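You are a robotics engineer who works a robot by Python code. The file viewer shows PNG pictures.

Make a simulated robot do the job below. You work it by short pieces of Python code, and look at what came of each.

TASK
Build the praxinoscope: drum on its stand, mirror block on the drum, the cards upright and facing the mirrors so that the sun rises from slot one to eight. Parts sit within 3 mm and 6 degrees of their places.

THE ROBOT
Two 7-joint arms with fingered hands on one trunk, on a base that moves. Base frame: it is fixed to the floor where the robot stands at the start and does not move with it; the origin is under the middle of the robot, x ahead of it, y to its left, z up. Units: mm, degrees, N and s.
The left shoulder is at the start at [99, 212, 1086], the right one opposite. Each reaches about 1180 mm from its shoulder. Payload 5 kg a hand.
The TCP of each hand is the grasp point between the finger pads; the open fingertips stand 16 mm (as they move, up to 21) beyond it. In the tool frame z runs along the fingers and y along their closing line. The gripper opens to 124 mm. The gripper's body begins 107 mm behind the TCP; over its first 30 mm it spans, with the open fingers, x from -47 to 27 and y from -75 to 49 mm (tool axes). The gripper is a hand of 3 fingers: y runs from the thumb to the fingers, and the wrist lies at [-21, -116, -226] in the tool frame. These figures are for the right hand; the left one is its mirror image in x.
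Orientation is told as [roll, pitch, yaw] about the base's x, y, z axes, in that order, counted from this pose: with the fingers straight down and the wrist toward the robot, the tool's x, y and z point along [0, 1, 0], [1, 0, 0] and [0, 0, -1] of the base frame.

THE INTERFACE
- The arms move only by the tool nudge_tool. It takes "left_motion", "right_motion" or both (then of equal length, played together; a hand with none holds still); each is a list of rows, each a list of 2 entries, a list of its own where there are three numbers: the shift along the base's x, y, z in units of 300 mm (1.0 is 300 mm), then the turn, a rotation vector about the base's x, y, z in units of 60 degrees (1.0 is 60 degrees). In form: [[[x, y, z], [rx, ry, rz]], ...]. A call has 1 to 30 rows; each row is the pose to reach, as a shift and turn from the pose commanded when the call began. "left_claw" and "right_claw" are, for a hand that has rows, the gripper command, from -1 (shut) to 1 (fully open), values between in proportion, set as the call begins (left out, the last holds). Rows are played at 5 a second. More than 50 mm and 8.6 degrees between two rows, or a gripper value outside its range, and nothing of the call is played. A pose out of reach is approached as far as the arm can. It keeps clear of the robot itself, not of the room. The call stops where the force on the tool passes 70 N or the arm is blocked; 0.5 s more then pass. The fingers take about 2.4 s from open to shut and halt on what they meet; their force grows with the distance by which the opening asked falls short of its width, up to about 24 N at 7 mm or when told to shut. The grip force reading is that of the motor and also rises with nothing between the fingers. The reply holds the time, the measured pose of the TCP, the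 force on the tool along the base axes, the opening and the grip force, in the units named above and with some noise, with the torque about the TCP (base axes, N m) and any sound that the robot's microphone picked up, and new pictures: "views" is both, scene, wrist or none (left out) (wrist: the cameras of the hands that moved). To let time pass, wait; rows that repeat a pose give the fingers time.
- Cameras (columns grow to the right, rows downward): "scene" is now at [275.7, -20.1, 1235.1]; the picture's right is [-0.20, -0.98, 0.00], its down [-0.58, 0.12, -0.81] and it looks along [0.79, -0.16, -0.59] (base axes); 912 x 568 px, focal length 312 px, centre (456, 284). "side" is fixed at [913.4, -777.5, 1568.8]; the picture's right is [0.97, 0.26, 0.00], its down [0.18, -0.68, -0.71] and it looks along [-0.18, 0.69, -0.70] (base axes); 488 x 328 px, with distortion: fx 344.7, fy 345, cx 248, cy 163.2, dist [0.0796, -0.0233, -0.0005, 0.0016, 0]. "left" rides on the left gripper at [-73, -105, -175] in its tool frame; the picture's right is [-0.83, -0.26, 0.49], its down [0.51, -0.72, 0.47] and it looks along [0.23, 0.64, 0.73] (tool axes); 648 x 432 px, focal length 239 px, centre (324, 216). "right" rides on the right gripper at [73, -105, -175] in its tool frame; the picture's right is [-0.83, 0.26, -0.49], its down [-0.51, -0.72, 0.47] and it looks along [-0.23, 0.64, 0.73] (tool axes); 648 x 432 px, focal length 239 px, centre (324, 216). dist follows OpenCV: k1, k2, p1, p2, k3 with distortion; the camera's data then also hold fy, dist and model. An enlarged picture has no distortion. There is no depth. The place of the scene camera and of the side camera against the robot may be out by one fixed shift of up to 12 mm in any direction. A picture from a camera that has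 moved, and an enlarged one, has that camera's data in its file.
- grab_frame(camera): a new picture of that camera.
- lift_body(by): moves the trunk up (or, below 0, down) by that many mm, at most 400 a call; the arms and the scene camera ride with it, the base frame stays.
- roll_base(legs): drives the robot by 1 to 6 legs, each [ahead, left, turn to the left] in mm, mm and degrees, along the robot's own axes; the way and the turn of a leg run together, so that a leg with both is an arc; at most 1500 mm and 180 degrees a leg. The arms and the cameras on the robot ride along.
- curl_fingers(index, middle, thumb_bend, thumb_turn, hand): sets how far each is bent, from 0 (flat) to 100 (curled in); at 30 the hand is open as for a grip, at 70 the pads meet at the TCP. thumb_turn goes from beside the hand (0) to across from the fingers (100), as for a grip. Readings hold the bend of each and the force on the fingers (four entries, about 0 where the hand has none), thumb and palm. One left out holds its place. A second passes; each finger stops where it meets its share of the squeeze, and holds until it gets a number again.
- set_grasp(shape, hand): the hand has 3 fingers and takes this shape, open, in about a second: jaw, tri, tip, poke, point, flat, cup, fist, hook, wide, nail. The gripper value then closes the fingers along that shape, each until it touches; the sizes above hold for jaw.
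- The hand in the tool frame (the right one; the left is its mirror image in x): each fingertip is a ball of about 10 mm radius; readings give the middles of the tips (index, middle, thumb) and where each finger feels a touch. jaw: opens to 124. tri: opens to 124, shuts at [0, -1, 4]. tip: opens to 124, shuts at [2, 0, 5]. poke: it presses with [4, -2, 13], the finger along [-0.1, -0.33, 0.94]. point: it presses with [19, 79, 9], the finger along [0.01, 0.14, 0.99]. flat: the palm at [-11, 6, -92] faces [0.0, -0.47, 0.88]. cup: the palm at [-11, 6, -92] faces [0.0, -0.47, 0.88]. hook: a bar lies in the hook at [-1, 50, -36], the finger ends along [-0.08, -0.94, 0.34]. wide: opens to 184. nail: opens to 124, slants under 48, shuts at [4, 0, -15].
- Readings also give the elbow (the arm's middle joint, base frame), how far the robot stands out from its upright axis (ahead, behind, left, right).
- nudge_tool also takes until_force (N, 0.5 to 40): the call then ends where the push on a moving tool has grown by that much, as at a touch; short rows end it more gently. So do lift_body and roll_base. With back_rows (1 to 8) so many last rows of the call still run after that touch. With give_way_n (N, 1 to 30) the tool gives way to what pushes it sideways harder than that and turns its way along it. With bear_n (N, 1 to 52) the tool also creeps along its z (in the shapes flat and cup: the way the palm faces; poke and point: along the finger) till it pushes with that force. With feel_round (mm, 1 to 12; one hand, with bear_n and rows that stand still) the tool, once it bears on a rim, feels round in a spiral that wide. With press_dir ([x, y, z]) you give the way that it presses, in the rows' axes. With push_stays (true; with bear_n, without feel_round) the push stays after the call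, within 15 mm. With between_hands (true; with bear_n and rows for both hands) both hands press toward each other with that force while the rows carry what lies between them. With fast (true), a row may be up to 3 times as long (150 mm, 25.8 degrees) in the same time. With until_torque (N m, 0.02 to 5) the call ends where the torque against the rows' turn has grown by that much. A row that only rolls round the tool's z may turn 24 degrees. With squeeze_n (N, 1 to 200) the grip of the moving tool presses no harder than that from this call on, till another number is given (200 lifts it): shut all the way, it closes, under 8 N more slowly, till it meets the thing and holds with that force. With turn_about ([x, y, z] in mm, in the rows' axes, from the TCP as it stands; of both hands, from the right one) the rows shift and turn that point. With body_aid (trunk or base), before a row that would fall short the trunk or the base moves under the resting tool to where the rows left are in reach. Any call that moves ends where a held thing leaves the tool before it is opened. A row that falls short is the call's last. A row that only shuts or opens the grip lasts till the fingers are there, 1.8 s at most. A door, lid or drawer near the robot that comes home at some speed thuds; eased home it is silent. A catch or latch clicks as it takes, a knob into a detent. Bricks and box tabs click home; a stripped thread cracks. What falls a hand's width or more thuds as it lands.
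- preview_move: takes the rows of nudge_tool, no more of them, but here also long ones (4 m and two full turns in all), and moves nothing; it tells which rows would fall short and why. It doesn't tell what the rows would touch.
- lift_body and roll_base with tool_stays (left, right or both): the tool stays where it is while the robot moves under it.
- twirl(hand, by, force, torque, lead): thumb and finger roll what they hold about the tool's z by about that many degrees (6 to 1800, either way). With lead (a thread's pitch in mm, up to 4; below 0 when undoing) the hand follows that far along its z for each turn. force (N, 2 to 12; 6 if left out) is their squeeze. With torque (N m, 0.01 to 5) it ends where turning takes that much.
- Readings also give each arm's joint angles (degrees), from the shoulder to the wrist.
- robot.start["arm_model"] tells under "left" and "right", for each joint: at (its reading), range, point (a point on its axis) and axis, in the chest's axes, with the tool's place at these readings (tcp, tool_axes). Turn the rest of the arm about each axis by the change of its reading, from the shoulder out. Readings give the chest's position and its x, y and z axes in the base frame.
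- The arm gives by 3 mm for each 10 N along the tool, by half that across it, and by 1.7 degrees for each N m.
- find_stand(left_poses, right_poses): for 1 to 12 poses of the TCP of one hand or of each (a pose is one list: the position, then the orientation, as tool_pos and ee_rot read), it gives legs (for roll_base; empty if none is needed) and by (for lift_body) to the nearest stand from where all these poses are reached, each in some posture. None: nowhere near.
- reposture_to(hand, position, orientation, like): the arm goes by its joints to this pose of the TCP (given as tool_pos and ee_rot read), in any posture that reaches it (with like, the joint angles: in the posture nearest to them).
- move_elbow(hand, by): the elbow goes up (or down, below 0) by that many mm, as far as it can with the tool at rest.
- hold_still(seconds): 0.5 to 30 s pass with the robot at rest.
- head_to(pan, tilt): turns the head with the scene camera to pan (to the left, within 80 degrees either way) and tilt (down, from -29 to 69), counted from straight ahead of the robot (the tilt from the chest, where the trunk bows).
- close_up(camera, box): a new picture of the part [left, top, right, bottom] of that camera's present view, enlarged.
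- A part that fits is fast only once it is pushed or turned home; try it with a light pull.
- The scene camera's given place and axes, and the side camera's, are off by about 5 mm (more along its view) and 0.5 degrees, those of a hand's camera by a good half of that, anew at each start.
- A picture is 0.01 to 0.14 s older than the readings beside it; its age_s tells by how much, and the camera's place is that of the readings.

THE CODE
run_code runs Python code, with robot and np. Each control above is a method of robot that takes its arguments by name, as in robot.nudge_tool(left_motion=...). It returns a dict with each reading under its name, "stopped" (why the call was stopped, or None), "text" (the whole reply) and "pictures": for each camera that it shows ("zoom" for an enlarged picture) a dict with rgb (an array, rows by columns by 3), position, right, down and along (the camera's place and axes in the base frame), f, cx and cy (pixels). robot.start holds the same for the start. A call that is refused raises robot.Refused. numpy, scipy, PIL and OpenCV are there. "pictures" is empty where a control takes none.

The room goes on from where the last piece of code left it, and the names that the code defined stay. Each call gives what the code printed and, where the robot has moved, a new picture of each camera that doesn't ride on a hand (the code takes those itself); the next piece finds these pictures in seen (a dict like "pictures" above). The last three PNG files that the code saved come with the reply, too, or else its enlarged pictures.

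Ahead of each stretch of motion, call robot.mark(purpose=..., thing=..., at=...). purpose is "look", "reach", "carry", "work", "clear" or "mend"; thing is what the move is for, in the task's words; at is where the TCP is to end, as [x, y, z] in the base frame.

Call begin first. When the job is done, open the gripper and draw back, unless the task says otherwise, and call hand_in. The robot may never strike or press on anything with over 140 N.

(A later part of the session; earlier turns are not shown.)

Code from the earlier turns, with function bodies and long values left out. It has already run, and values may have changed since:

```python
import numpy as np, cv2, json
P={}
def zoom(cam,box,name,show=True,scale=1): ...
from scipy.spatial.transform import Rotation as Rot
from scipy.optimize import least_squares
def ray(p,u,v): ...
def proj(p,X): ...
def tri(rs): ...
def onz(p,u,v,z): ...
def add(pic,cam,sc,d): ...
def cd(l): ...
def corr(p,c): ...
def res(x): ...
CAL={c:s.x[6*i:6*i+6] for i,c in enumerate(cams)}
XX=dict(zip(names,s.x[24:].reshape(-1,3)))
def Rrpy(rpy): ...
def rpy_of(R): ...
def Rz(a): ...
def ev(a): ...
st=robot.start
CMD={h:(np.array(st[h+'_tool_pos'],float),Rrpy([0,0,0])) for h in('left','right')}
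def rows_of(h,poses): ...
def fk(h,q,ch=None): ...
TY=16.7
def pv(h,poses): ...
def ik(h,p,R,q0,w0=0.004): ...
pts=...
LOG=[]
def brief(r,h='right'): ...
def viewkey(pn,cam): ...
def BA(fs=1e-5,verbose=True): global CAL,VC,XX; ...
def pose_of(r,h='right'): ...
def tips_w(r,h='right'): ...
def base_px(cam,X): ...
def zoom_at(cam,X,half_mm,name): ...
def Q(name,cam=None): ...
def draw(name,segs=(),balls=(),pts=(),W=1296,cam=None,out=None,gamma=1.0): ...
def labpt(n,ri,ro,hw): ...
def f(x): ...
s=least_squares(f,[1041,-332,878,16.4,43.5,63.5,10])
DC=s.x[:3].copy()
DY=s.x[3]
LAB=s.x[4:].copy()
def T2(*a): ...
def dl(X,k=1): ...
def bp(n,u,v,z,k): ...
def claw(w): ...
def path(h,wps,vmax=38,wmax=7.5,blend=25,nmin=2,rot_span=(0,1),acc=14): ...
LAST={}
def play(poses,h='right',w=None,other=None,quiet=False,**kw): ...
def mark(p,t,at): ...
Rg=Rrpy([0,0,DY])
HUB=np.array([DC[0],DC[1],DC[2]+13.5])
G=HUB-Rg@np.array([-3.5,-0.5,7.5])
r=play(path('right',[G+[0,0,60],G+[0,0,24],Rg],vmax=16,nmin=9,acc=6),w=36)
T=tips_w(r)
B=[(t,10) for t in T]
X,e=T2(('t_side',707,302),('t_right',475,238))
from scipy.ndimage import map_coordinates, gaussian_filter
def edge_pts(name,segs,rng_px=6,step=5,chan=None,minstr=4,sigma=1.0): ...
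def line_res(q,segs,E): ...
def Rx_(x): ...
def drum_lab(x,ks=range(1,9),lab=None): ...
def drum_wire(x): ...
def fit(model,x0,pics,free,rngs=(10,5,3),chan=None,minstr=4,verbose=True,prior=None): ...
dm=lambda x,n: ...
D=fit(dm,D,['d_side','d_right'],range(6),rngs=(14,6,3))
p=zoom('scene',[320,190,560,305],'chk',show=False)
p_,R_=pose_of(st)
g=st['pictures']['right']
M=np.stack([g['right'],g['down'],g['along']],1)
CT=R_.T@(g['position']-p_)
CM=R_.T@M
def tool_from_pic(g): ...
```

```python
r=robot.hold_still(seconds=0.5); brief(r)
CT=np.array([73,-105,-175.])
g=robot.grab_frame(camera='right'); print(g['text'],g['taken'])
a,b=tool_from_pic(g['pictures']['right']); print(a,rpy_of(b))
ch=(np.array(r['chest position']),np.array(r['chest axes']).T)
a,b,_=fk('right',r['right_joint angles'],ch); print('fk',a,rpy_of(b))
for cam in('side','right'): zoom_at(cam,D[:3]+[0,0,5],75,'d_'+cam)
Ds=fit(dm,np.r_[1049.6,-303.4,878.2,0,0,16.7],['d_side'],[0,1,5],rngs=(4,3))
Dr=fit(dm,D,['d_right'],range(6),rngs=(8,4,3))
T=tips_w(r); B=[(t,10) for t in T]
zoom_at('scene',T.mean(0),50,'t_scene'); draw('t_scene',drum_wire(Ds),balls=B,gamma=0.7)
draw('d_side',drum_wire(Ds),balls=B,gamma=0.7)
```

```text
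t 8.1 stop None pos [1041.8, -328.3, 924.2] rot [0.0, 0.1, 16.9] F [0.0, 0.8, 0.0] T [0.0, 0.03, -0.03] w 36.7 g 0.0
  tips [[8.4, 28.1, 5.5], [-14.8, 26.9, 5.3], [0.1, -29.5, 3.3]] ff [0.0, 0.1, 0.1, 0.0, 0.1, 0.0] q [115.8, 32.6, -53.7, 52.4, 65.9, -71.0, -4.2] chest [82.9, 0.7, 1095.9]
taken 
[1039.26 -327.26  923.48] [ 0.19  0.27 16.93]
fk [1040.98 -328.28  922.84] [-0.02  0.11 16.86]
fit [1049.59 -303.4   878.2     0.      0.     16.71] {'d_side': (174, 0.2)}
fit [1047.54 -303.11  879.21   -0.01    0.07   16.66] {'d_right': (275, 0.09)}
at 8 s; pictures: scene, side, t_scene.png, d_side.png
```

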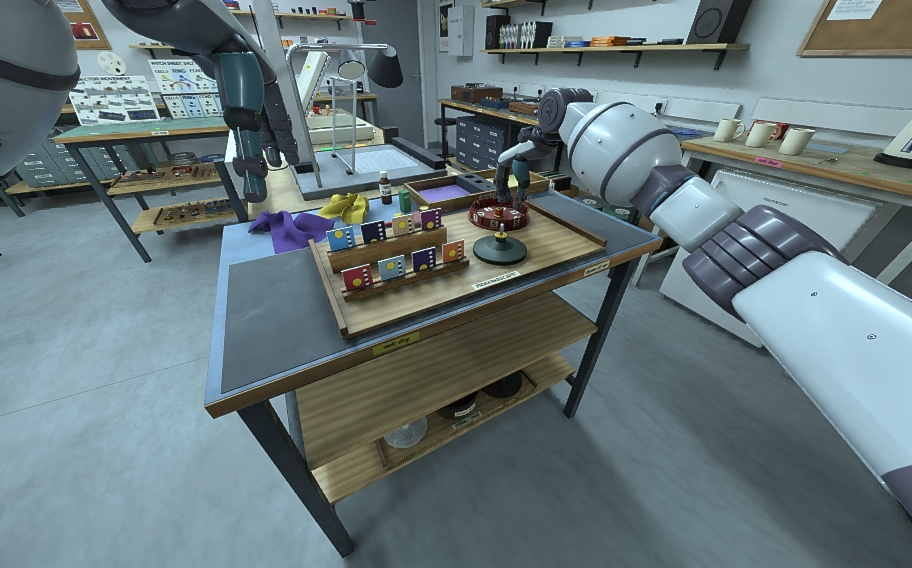

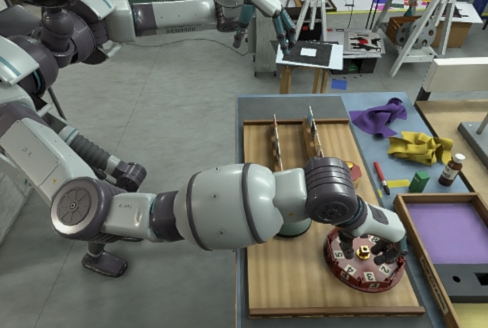

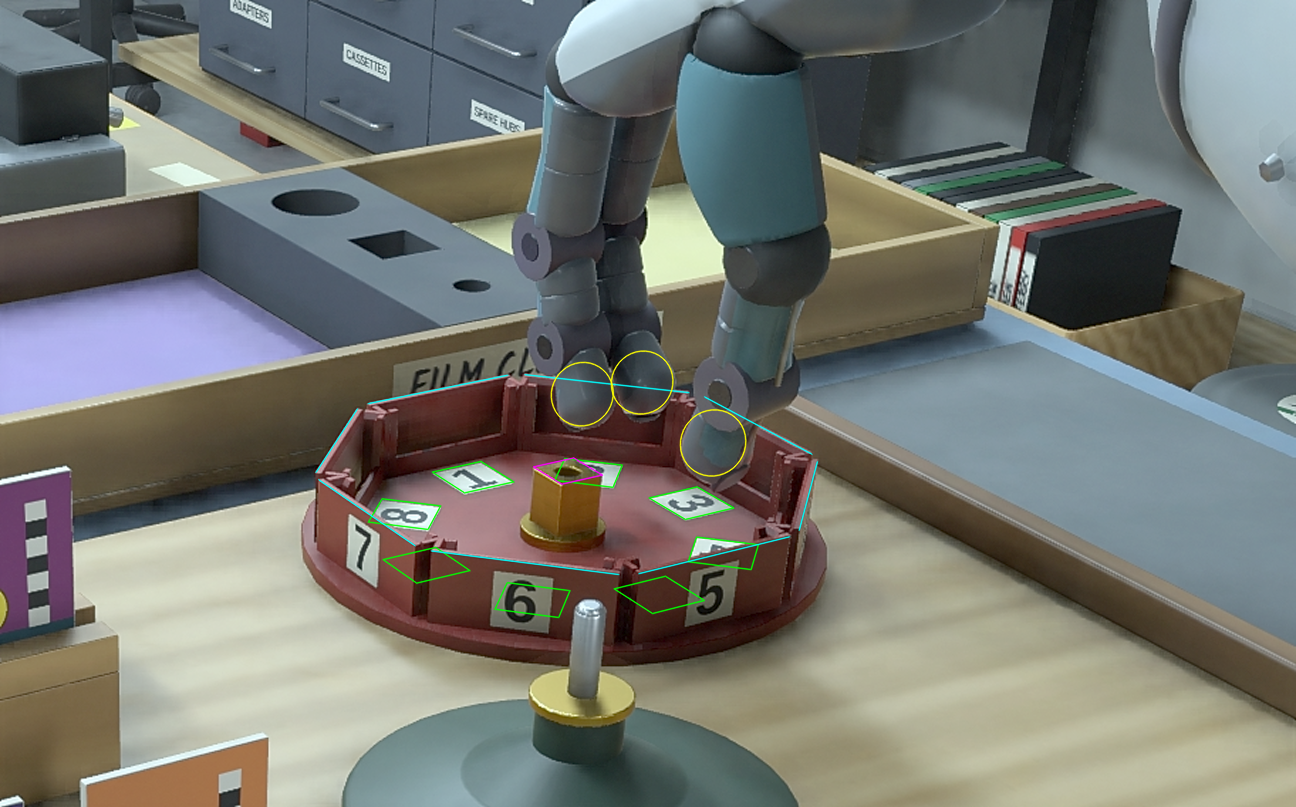

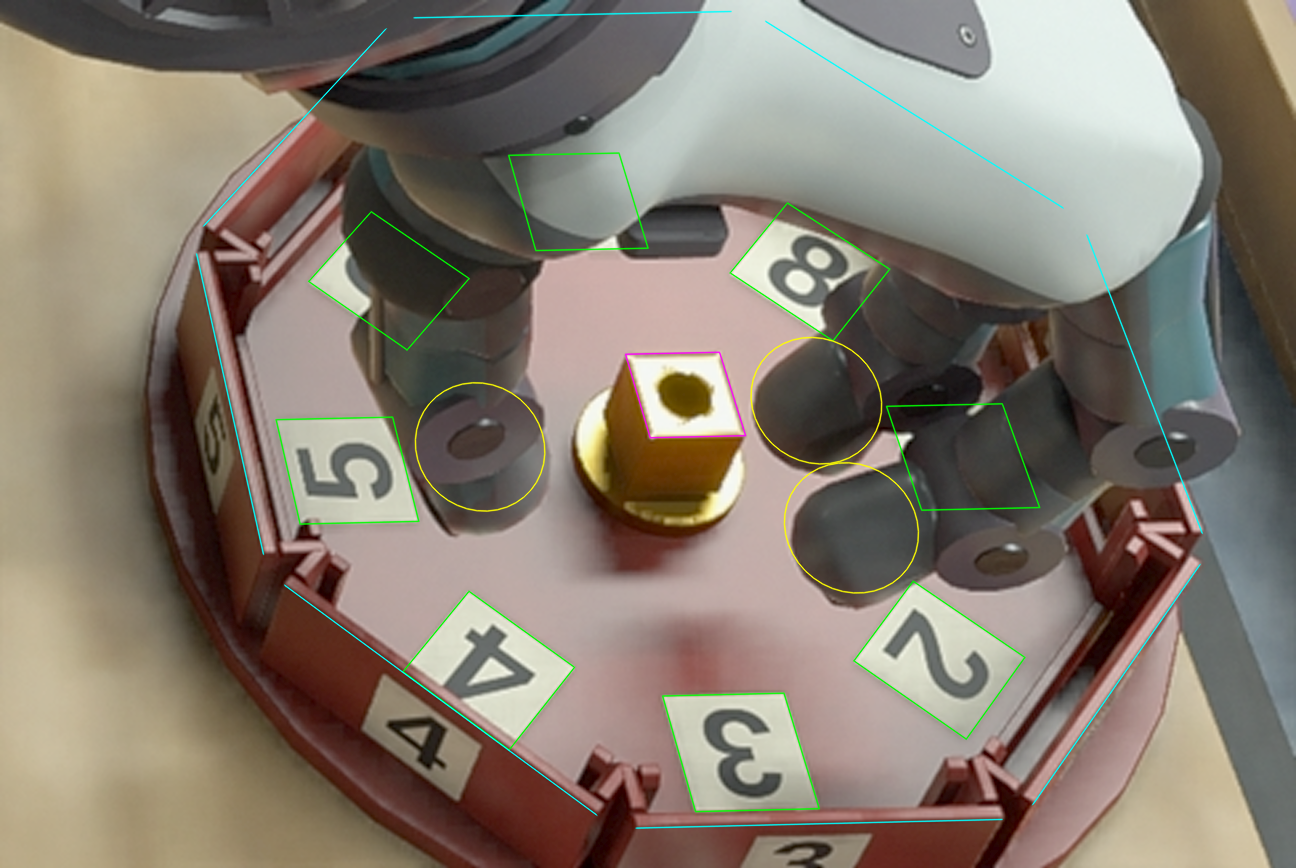

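```python
def fkp(r,h='right'):
    ch=(np.array(r['chest position']),np.array(r['chest axes']).T); a,b,_=fk(h,r[h+'_joint angles'],ch)
    u,s_,vt=np.linalg.svd(b); return a,u@vt
a1,b1=fkp(LOG[0]); print('fk r1',a1,rpy_of(b1))
q=Q('r1_drum'); M=np.stack([q['right'],q['down'],q['along']],1)
a1=np.array([1034.8,-332.8,1014.2]); b1=Rrpy([-0.05,0.1,16.4])
MT=b1.T@(q['position']-a1); MR=b1.T@M; print(MT)
def set_tool(name,pose):
    P[name]['tool']=(np.array(pose[0],float),np.array(pose[1]))
def Q(name,cam=None):
    p=P[name]
    if 'tool' in p:
        a,b=p['tool']; q=dict(p); q['position']=a+b@MT; q['right'],q['down'],q['along']=(b@MR).T; return q
    return corr(p,CAL[cam or p['cam']])
for nm,pose in[('fk',fkp(r)),('cmd',CMD['right']),('read',pose_of(r))]:
    set_tool('d_right',pose); print(nm); fit(dm,np.r_[1049.6,-303.4,878.2,0,0,16.7],['d_right'],range(6),rngs=(8,4,3))
set_tool('d_right',fkp(r))
a,b=fkp(r); T=a+np.array(r['right_fingertips'])@b.T
draw('d_right',balls=[(t,10) for t in T],gamma=0.7)
```

```text
fk r1 [1034.83 -333.09 1014.15] [-0.16  0.19 16.38]
[  72.71 -100.04 -170.25]
fk
fit [1049.47 -302.52  877.98   -0.24    0.09   16.8 ] {'d_right': (275, 0.09)}
cmd
fit [1049.43 -303.07  878.39   -0.22   -0.02   16.76] {'d_right': (275, 0.09)}
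read
fit [1050.28 -302.51  879.35   -0.22    0.08   16.83] {'d_right': (275, 0.09)}
at 8 s; pictures: d_right.png
```

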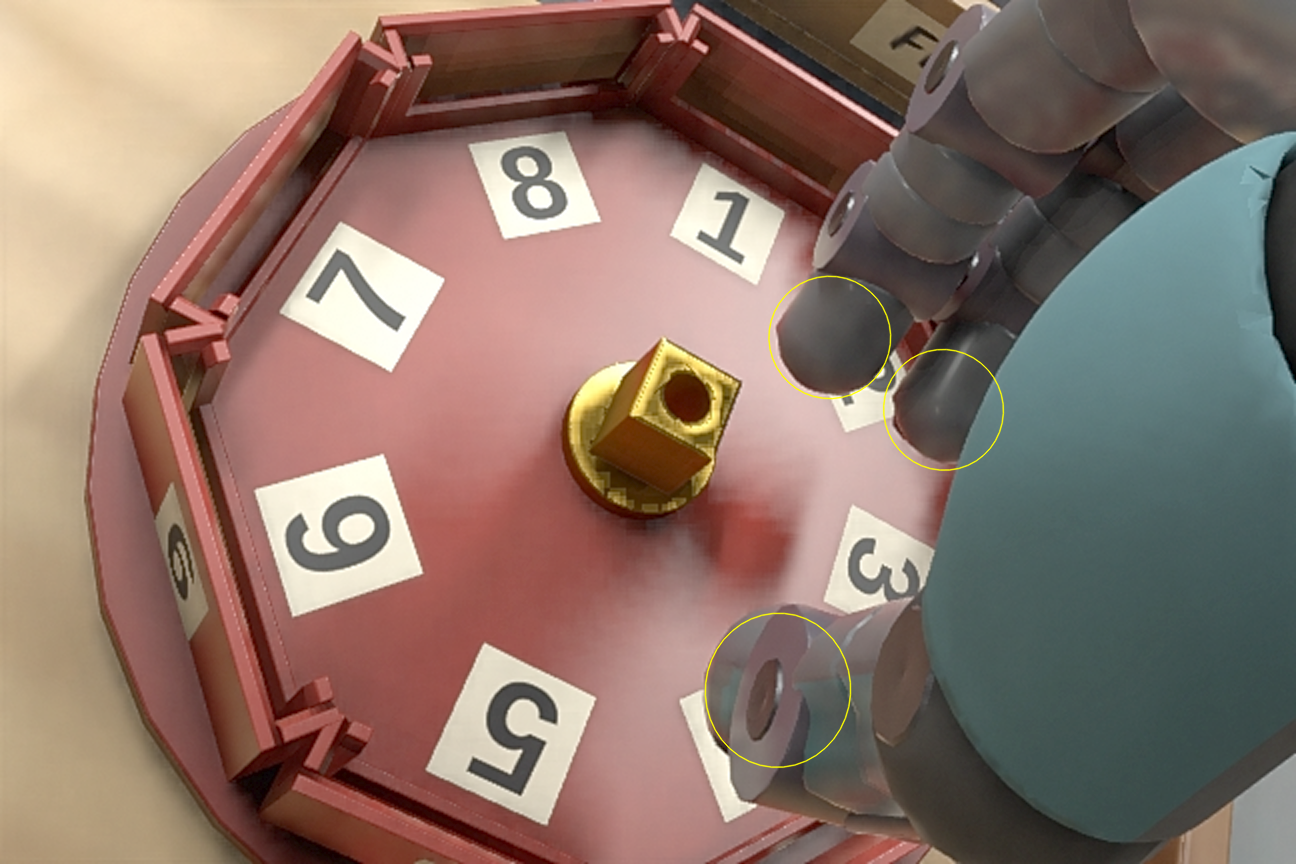

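```python
D=np.array([1049.5,-303.2,878.3,0,0,16.72])
Rg=Rrpy([0,0,D[5]])
G=D[:3]+[0,0,14.5]-Rg@np.array([-3.3,-0.5,5.3])
mark('reach','drum',G)
r=play(path('right',[G+[0,0,24],G,Rg],vmax=12,blend=11,acc=5),quiet=True)
brief(r)
def snap(cam,X,half,name,pose=None):
    if cam=='right':
        pose=pose or CMD['right']; a,b=pose; g=robot.grab_frame(camera=cam)['pictures'][cam]
    p=zoom_at(cam,X,half,name)
    if cam=='right': set_tool(name,pose)
    return p
snap('right',D[:3],75,'d_right'); Dr=fit(dm,D,['d_right'],range(6),rngs=(8,4,3))
off=Dr[:3]-D[:3]; print('off',off)
if np.abs(off).max()<1.0 and not r['stopped']:
    r=play([CMD['right']]*2,w=0,squeeze_n=16)
    snap('right',D[:3],75,'d_right'); Dr=fit(dm,D,['d_right'],range(6),rngs=(8,4,3))
draw('d_right',drum_wire(Dr),gamma=0.7)
snap('side',D[:3]+[0,0,10],60,'d_side'); draw('d_side',drum_wire(Dr),gamma=0.7)
```

```text
t 9.7 stop None pos [1048.7, -300.3, 897.7] rot [0.0, 0.1, 16.9] F [0.2, -0.5, -0.7] T [-0.01, 0.01, 0.01] w 37.1 g 0.1
  tips [[8.4, 28.1, 5.5], [-14.8, 26.9, 5.3], [0.1, -29.5, 3.3]] ff [0.1, 0.0, 0.0, 0.0, 0.0, 0.0] q [114.3, 30.4, -53.9, 52.0, 64.1, -69.3, -2.6] chest [83.0, 0.7, 1095.9]
fit [1049.54 -303.05  878.8    -0.22   -0.02   16.65] {'d_right': (222, 0.09)}
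off [0.04 0.15 0.5 ]
t 11.6 stop None pos [1048.7, -300.3, 897.9] rot [0.0, 0.1, 16.9] F [-0.6, 0.6, 0.9] T [0.02, -0.01, 0.01] w 10.8 g 11.3
  tips [[8.2, 12.7, 5.0], [-16.3, 11.1, 3.7], [0.4, -18.1, 2.6]] ff [7.0, 3.3, 0.0, 0.1, 9.5, 0.0] q [114.3, 30.4, -53.8, 52.0, 64.1, -69.3, -2.6] chest [82.9, 0.7, 1095.9]
  ! right_touch: [[6.2, 5.4, 5.6], [-10.3, 5.0, 3.4], [0.1, -10.2, 3.9]]
fit [1048.87 -303.16  878.61   -0.25    0.06   16.71] {'d_right': (241, 0.09)}
at 12 s; pictures: scene, side, d_right.png, d_side.png
```

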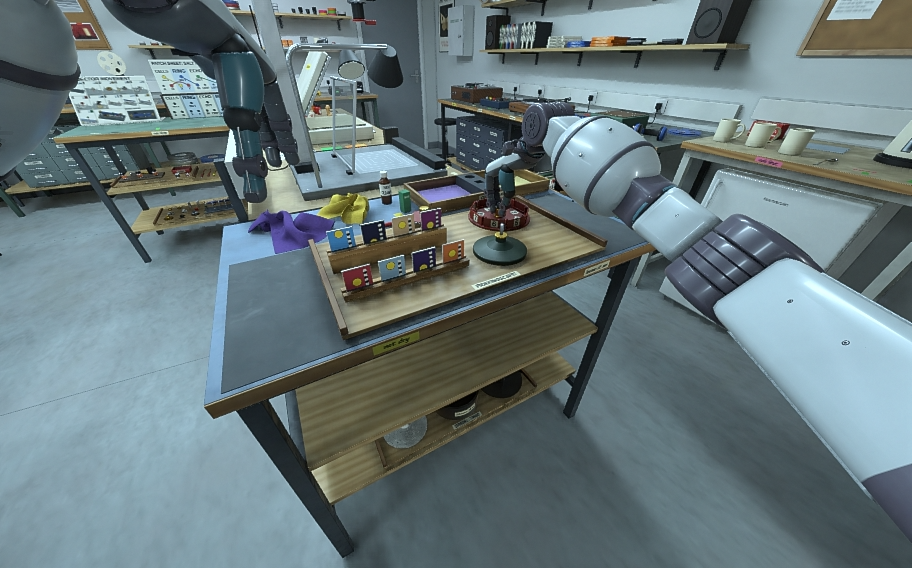

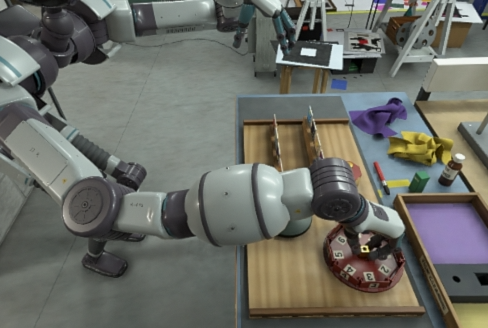

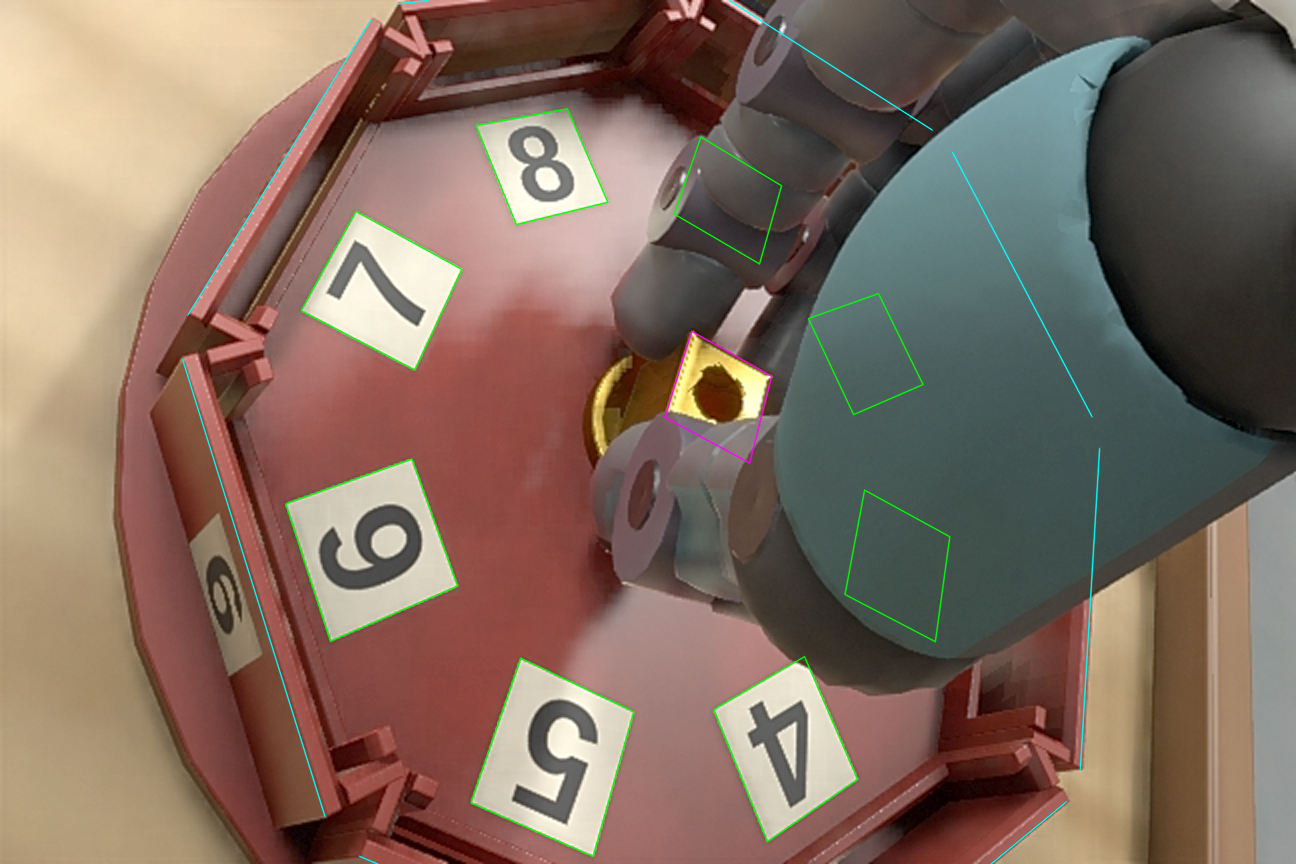

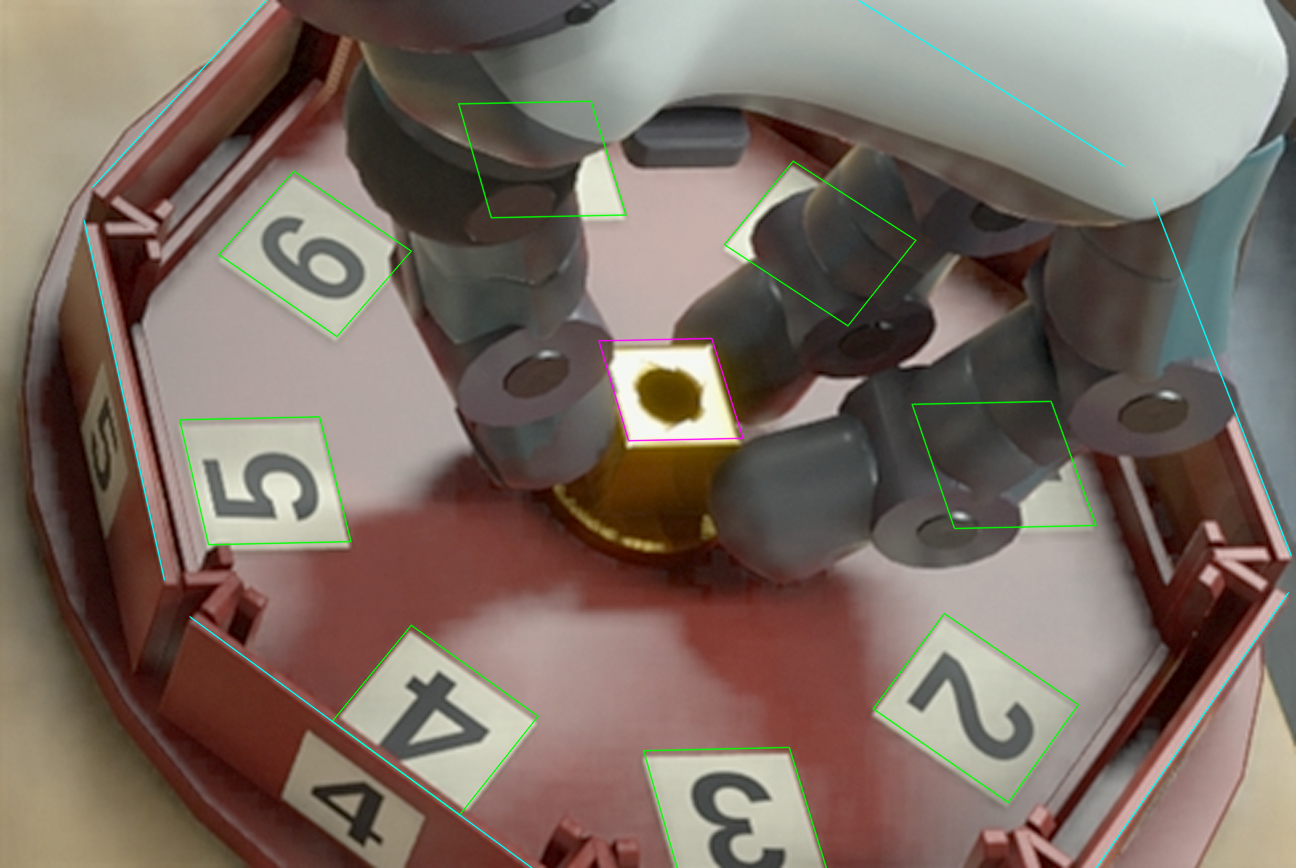

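```python
X,e=T2(('s_mirror',175,519),('r_cards',1123,654),('l_cards',795,216)); print('tray',X,e); TRAYZ=X[2]
X,e=T2(('s_mirror',455,561),('r1_block',922,809)); print('block bottom',X,e)
PIN=XX['pin'].copy(); COL=XX['col'].copy(); print(PIN,COL)
def in_tool(x,pose=None):
    a,b=pose or CMD['right']; return b.T@(x[:3]-a), b.T@Rx_(x[3:6])
def from_tool(it,pose=None):
    a,b=pose or CMD['right']; return np.r_[a+b@it[0],Rot.from_matrix(b@it[1]).as_euler('xyz',degrees=True)]
def tool_for(it,x):
    b=Rx_(x[3:6])@it[1].T; return np.asarray(x[:3])-b@it[0], b
Dr[3:5]=0; DT=in_tool(Dr); print(DT[0])
tgt=np.r_[PIN[:2],958,0,0,TY+90]
p1,R1=tool_for(DT,tgt); p0=CMD['right'][0]
pl=path('right',[p0+[0,0,85],p1+[0,0,7],p1,R1],vmax=24,wmax=7.0,blend=[55,25],acc=8,rot_span=(0.1,0.97))
print(len(pl)); pv('right',pl)
for p,R in pl: print(p,rpy_of(R)[2].round(1),(np.linalg.norm(p[:2]-PIN[:2])-86).round(0))
```

```text
tray [ 925.44 -131.55  873.3 ] [0.3, 0.7, 0.5]
block bottom [ 986.61 -127.97  873.34] [0.3, 0.3]
[ 866.94 -244.6   942.81] [ 866.84 -244.65  917.43]
[-3.08 -1.09 19.49]
18
every row is in reach
right fingertips at the last pose, as now bent (base frame): [[852.0, -234.0, 972.0], [876.0, -229.0, 973.0], [869.0, -262.0, 974.0]]
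[1049.03 -299.9   902.05] 16.7 104.0
[1049.03 -299.9   911.63] 16.7 104.0
[1049.03 -299.9   926.85] 17.8 104.0
[1047.75 -299.51  943.69] 24.5 103.0
[1042.65 -297.99  959.67] 31.2 98.0
[1032.4  -294.92  972.6 ] 37.9 87.0
[1018.06 -290.63  980.26] 44.7 72.0
[1002.16 -285.87  983.23] 51.4 55.0
[ 985.96 -281.02  983.57] 58.1 38.0
[ 969.75 -276.18  983.69] 64.8 22.0
[ 953.55 -271.33  983.82] 71.5 5.0
[ 937.35 -266.48  983.94] 78.2 -12.0
[ 921.14 -261.63  984.06] 85.0 -29.0
[ 904.94 -256.78  984.18] 91.7 -46.0
[ 888.73 -251.94  984.3 ] 98.4 -63.0
[ 874.18 -247.58  983.6 ] 104.4 -78.0
[ 865.49 -244.98  980.78] 106.7 -85.0
[ 863.68 -244.44  977.49] 106.7 -83.0
at 12 s; pictures: scene, side
```

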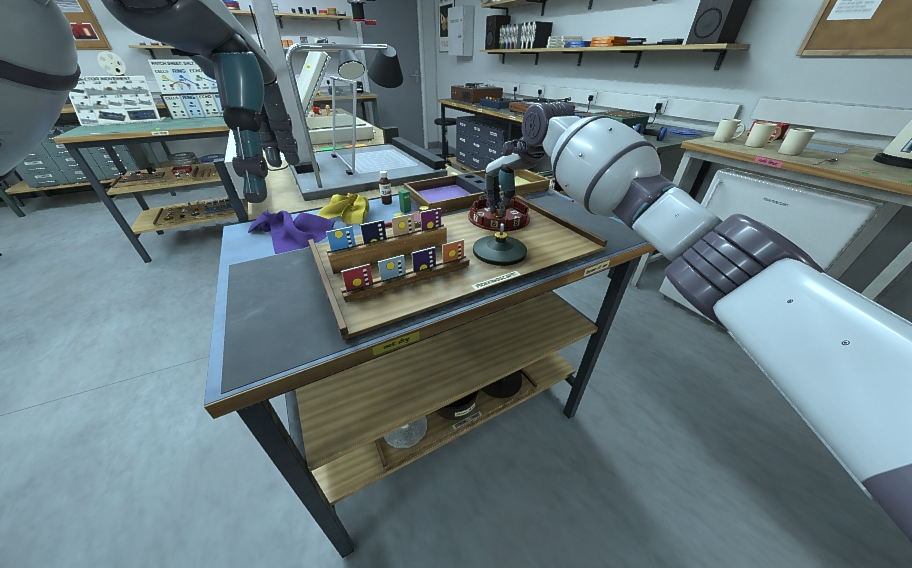

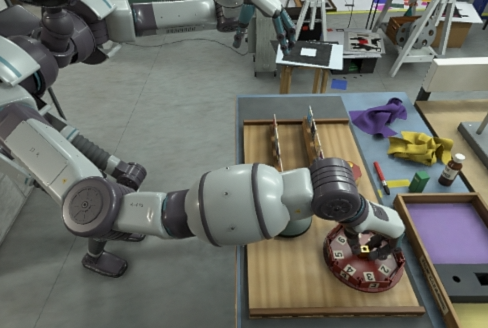

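```python
mark('carry','drum',tool_for(DT,np.r_[PIN[:2],COL[2]+5,0,0,TY+90])[0])
r=play(pl); print('fk',fkp(r)[0],rpy_of(fkp(r)[1]),'cmd',CMD['right'][0])
D=from_tool(DT)
for cam in('right','side','scene','left'): snap(cam,D[:3],85 if cam!='scene' else 65,'d_'+cam)
Dr=fit(dm,D,['d_right'],range(6),rngs=(14,8,4,3)); print('in tool',in_tool(Dr)[0])
for cam in('side','scene','left'): fit(dm,Dr,['d_'+cam],[0,1],rngs=(8,4,3))
draw('d_right',drum_wire(Dr),gamma=0.7); draw('d_side',drum_wire(Dr),gamma=0.7);draw('d_scene',drum_wire(Dr),pts=[PIN,COL],gamma=0.7)
```

```text
t 15.6 stop None pos [863.8, -245.2, 978.1] rot [0.1, 0.1, 106.8] F [0.2, 0.5, -2.1] T [-0.02, 0.03, -0.02] w 9.3 g 16.7
  tips [[7.6, 10.9, 4.7], [-15.7, 11.2, 5.2], [0.4, -18.1, 2.6]] ff [11.1, 4.4, 0.1, 0.1, 13.6, 0.0] q [117.3, 32.6, -51.9, 58.6, 103.6, -107.7, -74.5] chest [83.2, -0.5, 1097.4]
  ! right_touch: [[6.5, 6.0, 5.2], [-9.3, 7.0, 4.0], [0.8, -10.2, 3.3]]
fk [ 863.67 -244.68  978.01] [ -0.04   0.09 106.79] cmd [ 863.68 -244.44  977.49]
fit [ 854.45 -379.83 1081.56   14.27   70.24   39.95] {'d_right': (19, 0.1)}
in tool [  47.78 -127.02 -104.07]
fit [ 855.91 -382.77 1081.56   14.27   70.24   39.95] {'d_side': (10, 0.47)}
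fit [ 851.42 -375.46 1081.56   14.27   70.24   39.95] {'d_scene': (17, 0.47)}
fit [ 854.45 -379.83 1081.56   14.27   70.24   39.95] {'d_left': (0, None)}
at 16 s; pictures: scene, side, d_right.png, d_side.png, d_scene.png
```

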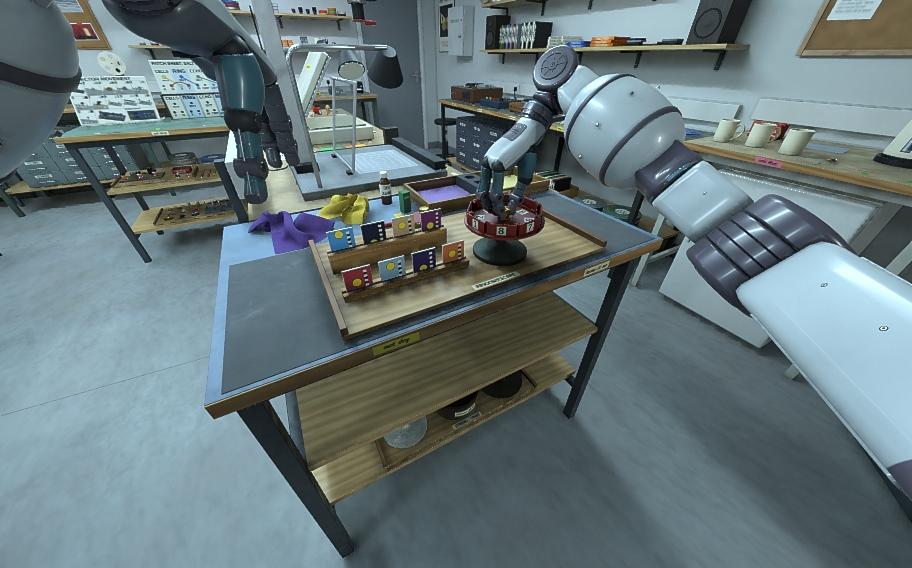

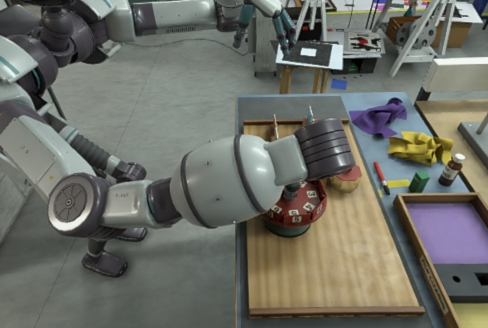

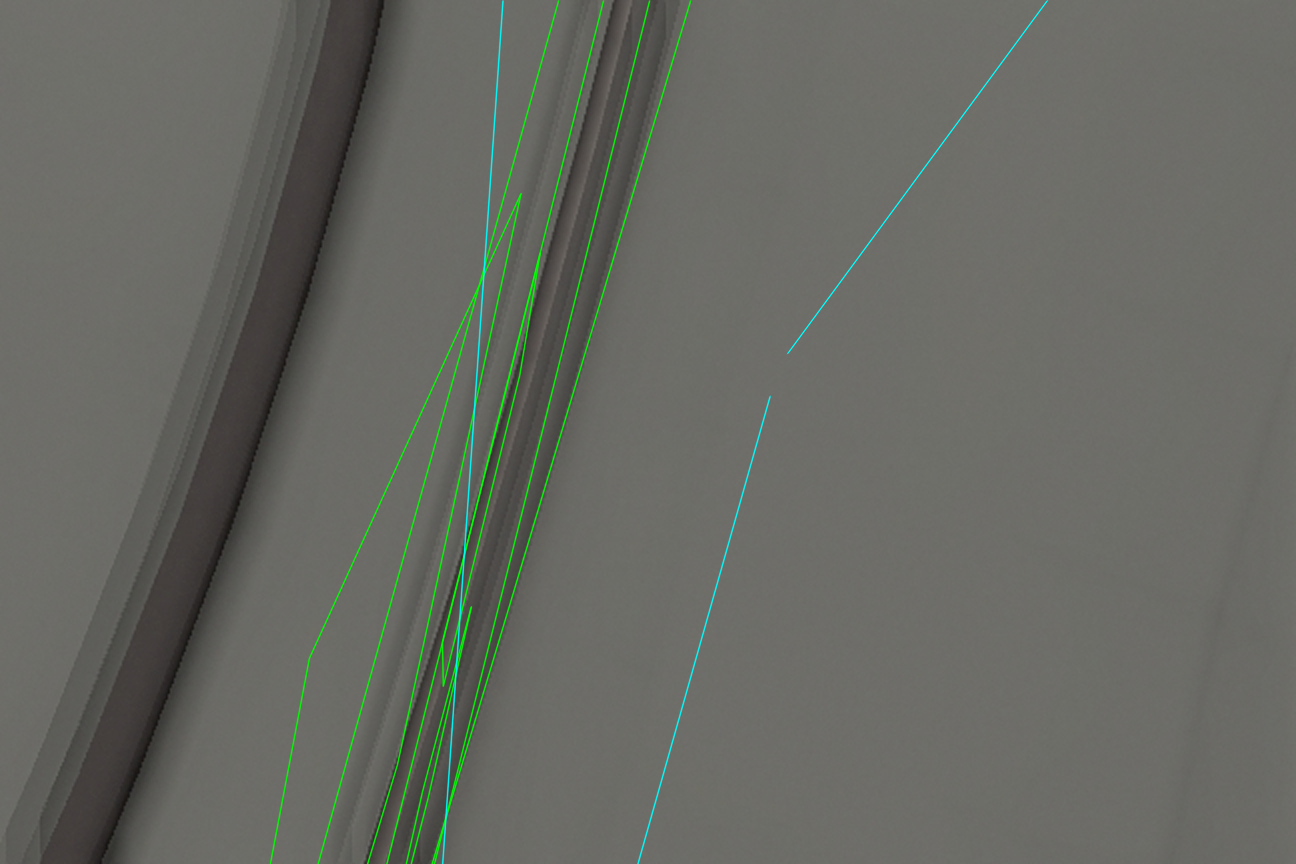

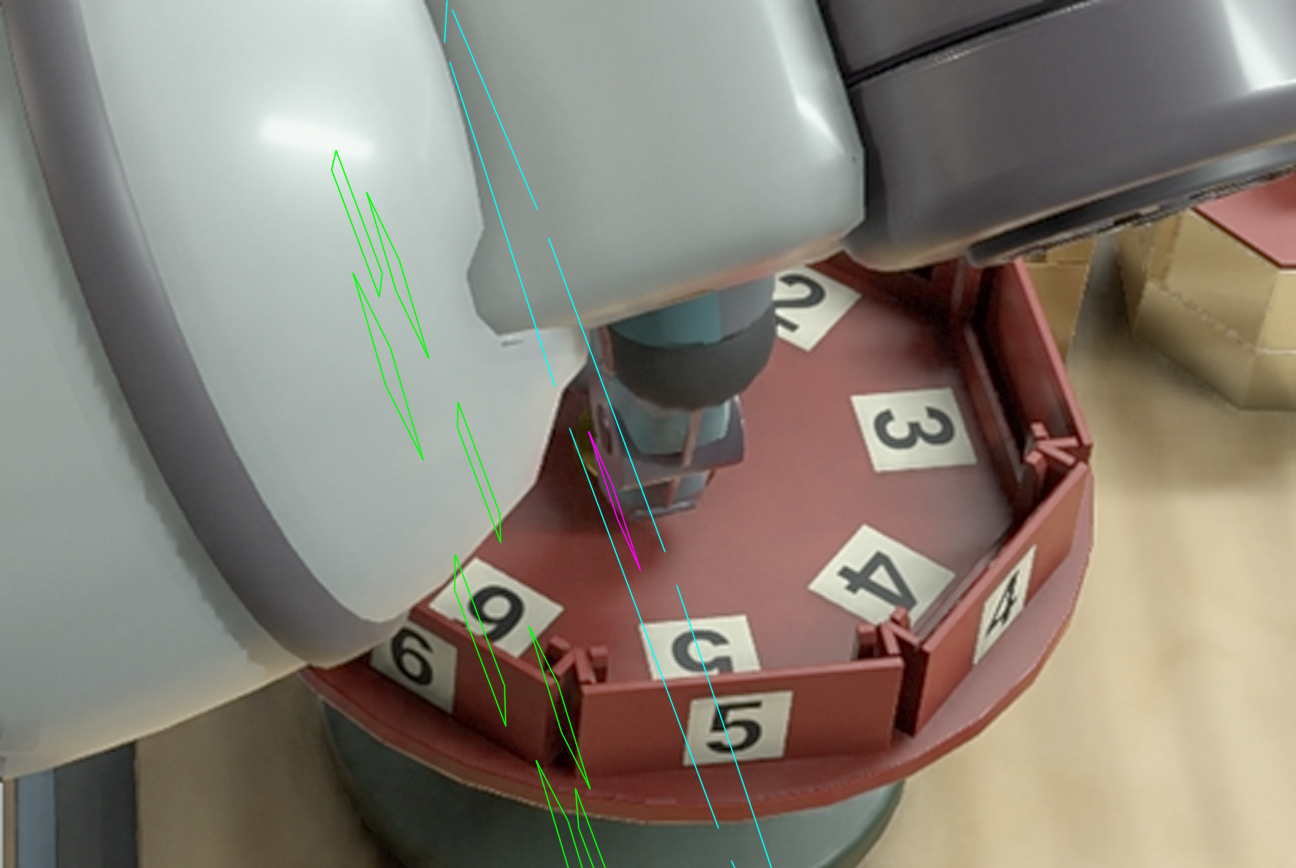

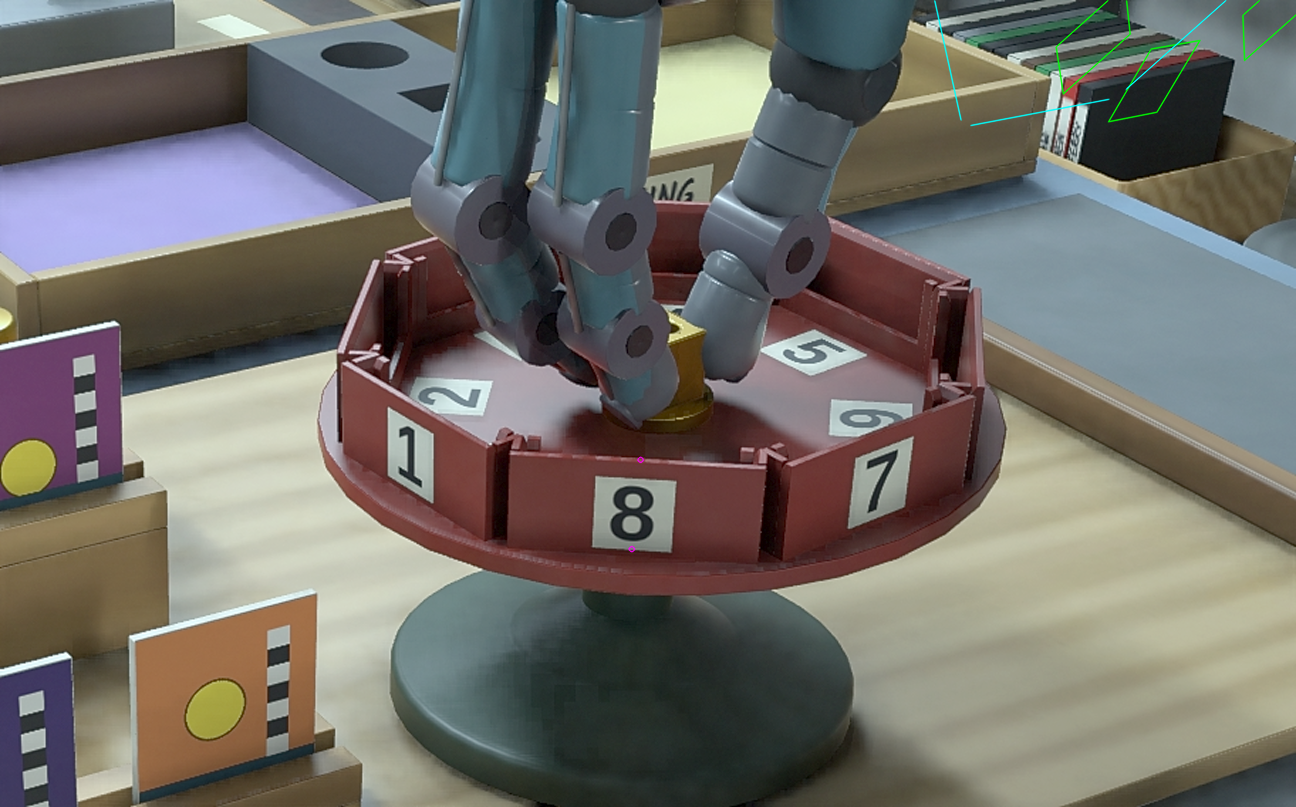

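```python
def wall_lab(x,n,wl,ks=range(1,9)):
    R=Rx_(x[3:6]); S=[]; cp=Q(n)['position']
    for k in ks:
        a=-(k-1)*45; nr=R@ev(a); c0=x[:3]+nr*wl[0]; v=cp-c0
        if v@nr/np.linalg.norm(v)<0.25: continue
        c=[x[:3]+R@(wl[0]*ev(a)+l*ev(a+90)+[0,0,z]) for l,z in((-wl[1],wl[2]),(wl[1],wl[2]),(wl[1],wl[3]),(-wl[1],wl[3]))]; m=np.mean(c,0)
        S+=[(c[i],c[(i+1)%4],m) for i in range(4)]
    return S
D0=np.r_[DC,0,0,16.85]
WL=fit(lambda y,n:wall_lab(D0,n,y),[76.3,9,2,20],['ds0','l_drum','r_ds','s_drum'],range(4),rngs=(8,5,3))
def vis_floor(x,n):
    return drum_lab(x)
dm2=lambda x,n:drum_lab(x)+wall_lab(x,n,WL)
Dn=D.copy()
X,e=T2(('t_scene',0,0),('t_side',0,0)) if False else (None,None)
pts={('d_side','3oa'):(955,388),('d_side','3ob'):(976,464),('d_side','3ia'):(851,396),('d_side','3ib'):(876,471),('d_side','4ia'):(866,525),('d_side','4ib'):(810,585),('d_side','5ia'):(747,615),('d_side','5ib'):(640,623),('d_scene','5ia'):(809,330),('d_scene','5ib'):(760,350),('d_scene','5oa'):(867,356),('d_scene','5ob'):(816,377),('d_scene','2ia'):(493,379),('d_scene','2ib'):(482,416)}
pts[('d_scene','2ib')],pts[('d_scene','2ia')]=(493,379),(482,416)
def f(x): return np.concatenate([proj(Q(n),x[:3]+Rx_(x[3:])@labpt(k,*LAB))*1296/P[n]['rgb'].shape[1]-uv for (n,k),uv in pts.items()])
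s=least_squares(f,D); print(s.x,s.fun)
Dn=fit(dm2,s.x,['d_side','d_scene'],range(6),rngs=(5,3,2.5))
Dl=fit(dm2,Dn,['d_left'],[0,1,5],rngs=(5,3))
Dn=fit(dm2,Dn,['d_side','d_scene','d_left'],range(6),rngs=(4,3,2.5))
print(in_tool(Dn)[0])
for n in['d_side','d_scene','d_left']: draw(n,drum_wire(Dn)+[s[:2] for s in wall_lab(Dn,n,WL)],gamma=0.7)
```

```text
Traceback (most recent call last):
  File "code26", line 11, in <module>
    WL=fit(lambda y,n:wall_lab(D0,n,y),[76.3,9,2,20],['ds0','l_drum','r_ds','s_drum'],range(4),rngs=(8,5,3))
  File "code19", line 53, in fit
    s=least_squares(f,x[free],loss='cauchy',f_scale=0.6); x[free]=s.x
  File "code19", line 50, in f
    r=[line_res(Qs[n],model(z,n),E[n]) for n in pics]
       ~~~~~~~~^^^^^^^^^^^^^^^^^^^^^^^
  File "code19", line 28, in line_res
    E=np.array(E); S=np.array([[s[0],s[1]] for s in segs])[E[:,0].astype(int)]
                     ~~~~~~~~~~~~~~~~~~~~~~~~~~~~~~~~~~~~~^^^^^^^^^^^^^^^^^^^^
IndexError: index 8 is out of bounds for axis 0 with size 8
at 16 s; pictures: none, as the robot has not moved
```

```python
def wall_ks(x,n,th=0.3):
    R=Rx_(x[3:6]); cp=Q(n)['position']; ks=[]
    for k in range(1,9):
        nr=R@ev(-(k-1)*45); v=cp-x[:3]-nr*76
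        if v@nr/np.linalg.norm(v)>th: ks.append(k)
    return ks
def wall_lab(x,wl,ks):
    R=Rx_(x[3:6]); S=[]
    for k in ks:
        a=-(k-1)*45
        c=[x[:3]+R@(wl[0]*ev(a)+l*ev(a+90)+[0,0,z]) for l,z in((-wl[1],wl[2]),(wl[1],wl[2]),(wl[1],wl[3]),(-wl[1],wl[3]))]; m=np.mean(c,0)
        S+=[(c[i],c[(i+1)%4],m) for i in range(4)]
    return S
WL=fit(lambda y,n:wall_lab(D0,y,wall_ks(D0,n)),[76.3,9,2,20],['ds0','l_drum','r_ds','s_drum'],range(4),rngs=(8,5,3))
def dm2(x0): 
    KS={}
    def m(x,n):
        if n not in KS: KS[n]=wall_ks(x0,n)
        return drum_lab(x)+wall_lab(x,WL,KS[n])
    return m
pts={('d_side','3oa'):(955,388),('d_side','3ob'):(976,464),('d_side','3ia'):(851,396),('d_side','3ib'):(876,471),('d_side','4ia'):(866,525),('d_side','4ib'):(810,585),('d_side','5ia'):(747,615),('d_side','5ib'):(640,623),('d_scene','5ia'):(809,330),('d_scene','5ib'):(760,350),('d_scene','5oa'):(867,356),('d_scene','5ob'):(816,377),('d_scene','2ib'):(493,379),('d_scene','2ia'):(482,416)}
def f(x): return np.concatenate([proj(Q(n),x[:3]+Rx_(x[3:])@labpt(k,*LAB))*1296/P[n]['rgb'].shape[1]-uv for (n,k),uv in pts.items()])
s=least_squares(f,D); print(s.x,s.fun)
Dn=fit(dm2(s.x),s.x,['d_side','d_scene'],range(6),rngs=(5,3,2.5))
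Dl=fit(dm2(Dn),Dn,['d_left'],[0,1,5],rngs=(5,3))
Dn=fit(dm2(Dn),Dn,['d_side','d_scene','d_left'],range(6),rngs=(4,3,2.5))
print(in_tool(Dn)[0])
for n in['d_side','d_scene','d_left']: draw(n,drum_wire(Dn)+[s[:2] for s in wall_lab(Dn,WL,wall_ks(Dn,n))],gamma=0.7)
```

```text
fit [77.59  9.1   1.37 19.65] {'ds0': (81, 0.19), 'l_drum': (116, 0.12), 'r_ds': (44, 0.88), 's_drum': (37, 0.46)}
[ 867.3  -246.6   957.69    0.37    1.63  109.99] [  2.35   1.54   4.9    1.96   5.26  -0.64   1.98   1.02  -1.57   0.65  -4.21   2.56  -5.13  -0.62  -4.6   -2.11 -51.79  21.27  48.84  27.71 -51.37 -22.57
  51.79 -17.8   -1.74  -3.67  -2.92  -7.97]
fit [ 866.85 -247.56  956.99    0.16    2.77  111.65] {'d_side': (144, 0.15), 'd_scene': (214, 0.11)}
fit [ 866.67 -247.28  956.99    0.16    2.77  111.51] {'d_left': (305, 0.16)}
fit [ 866.83 -247.44  956.91    0.09    2.77  111.59] {'d_side': (144, 0.17), 'd_scene': (213, 0.4), 'd_left': (300, 0.22)}
[-2.15 -3.78 20.57]
at 16 s; pictures: d_side.png, d_scene.png, d_left.png
```

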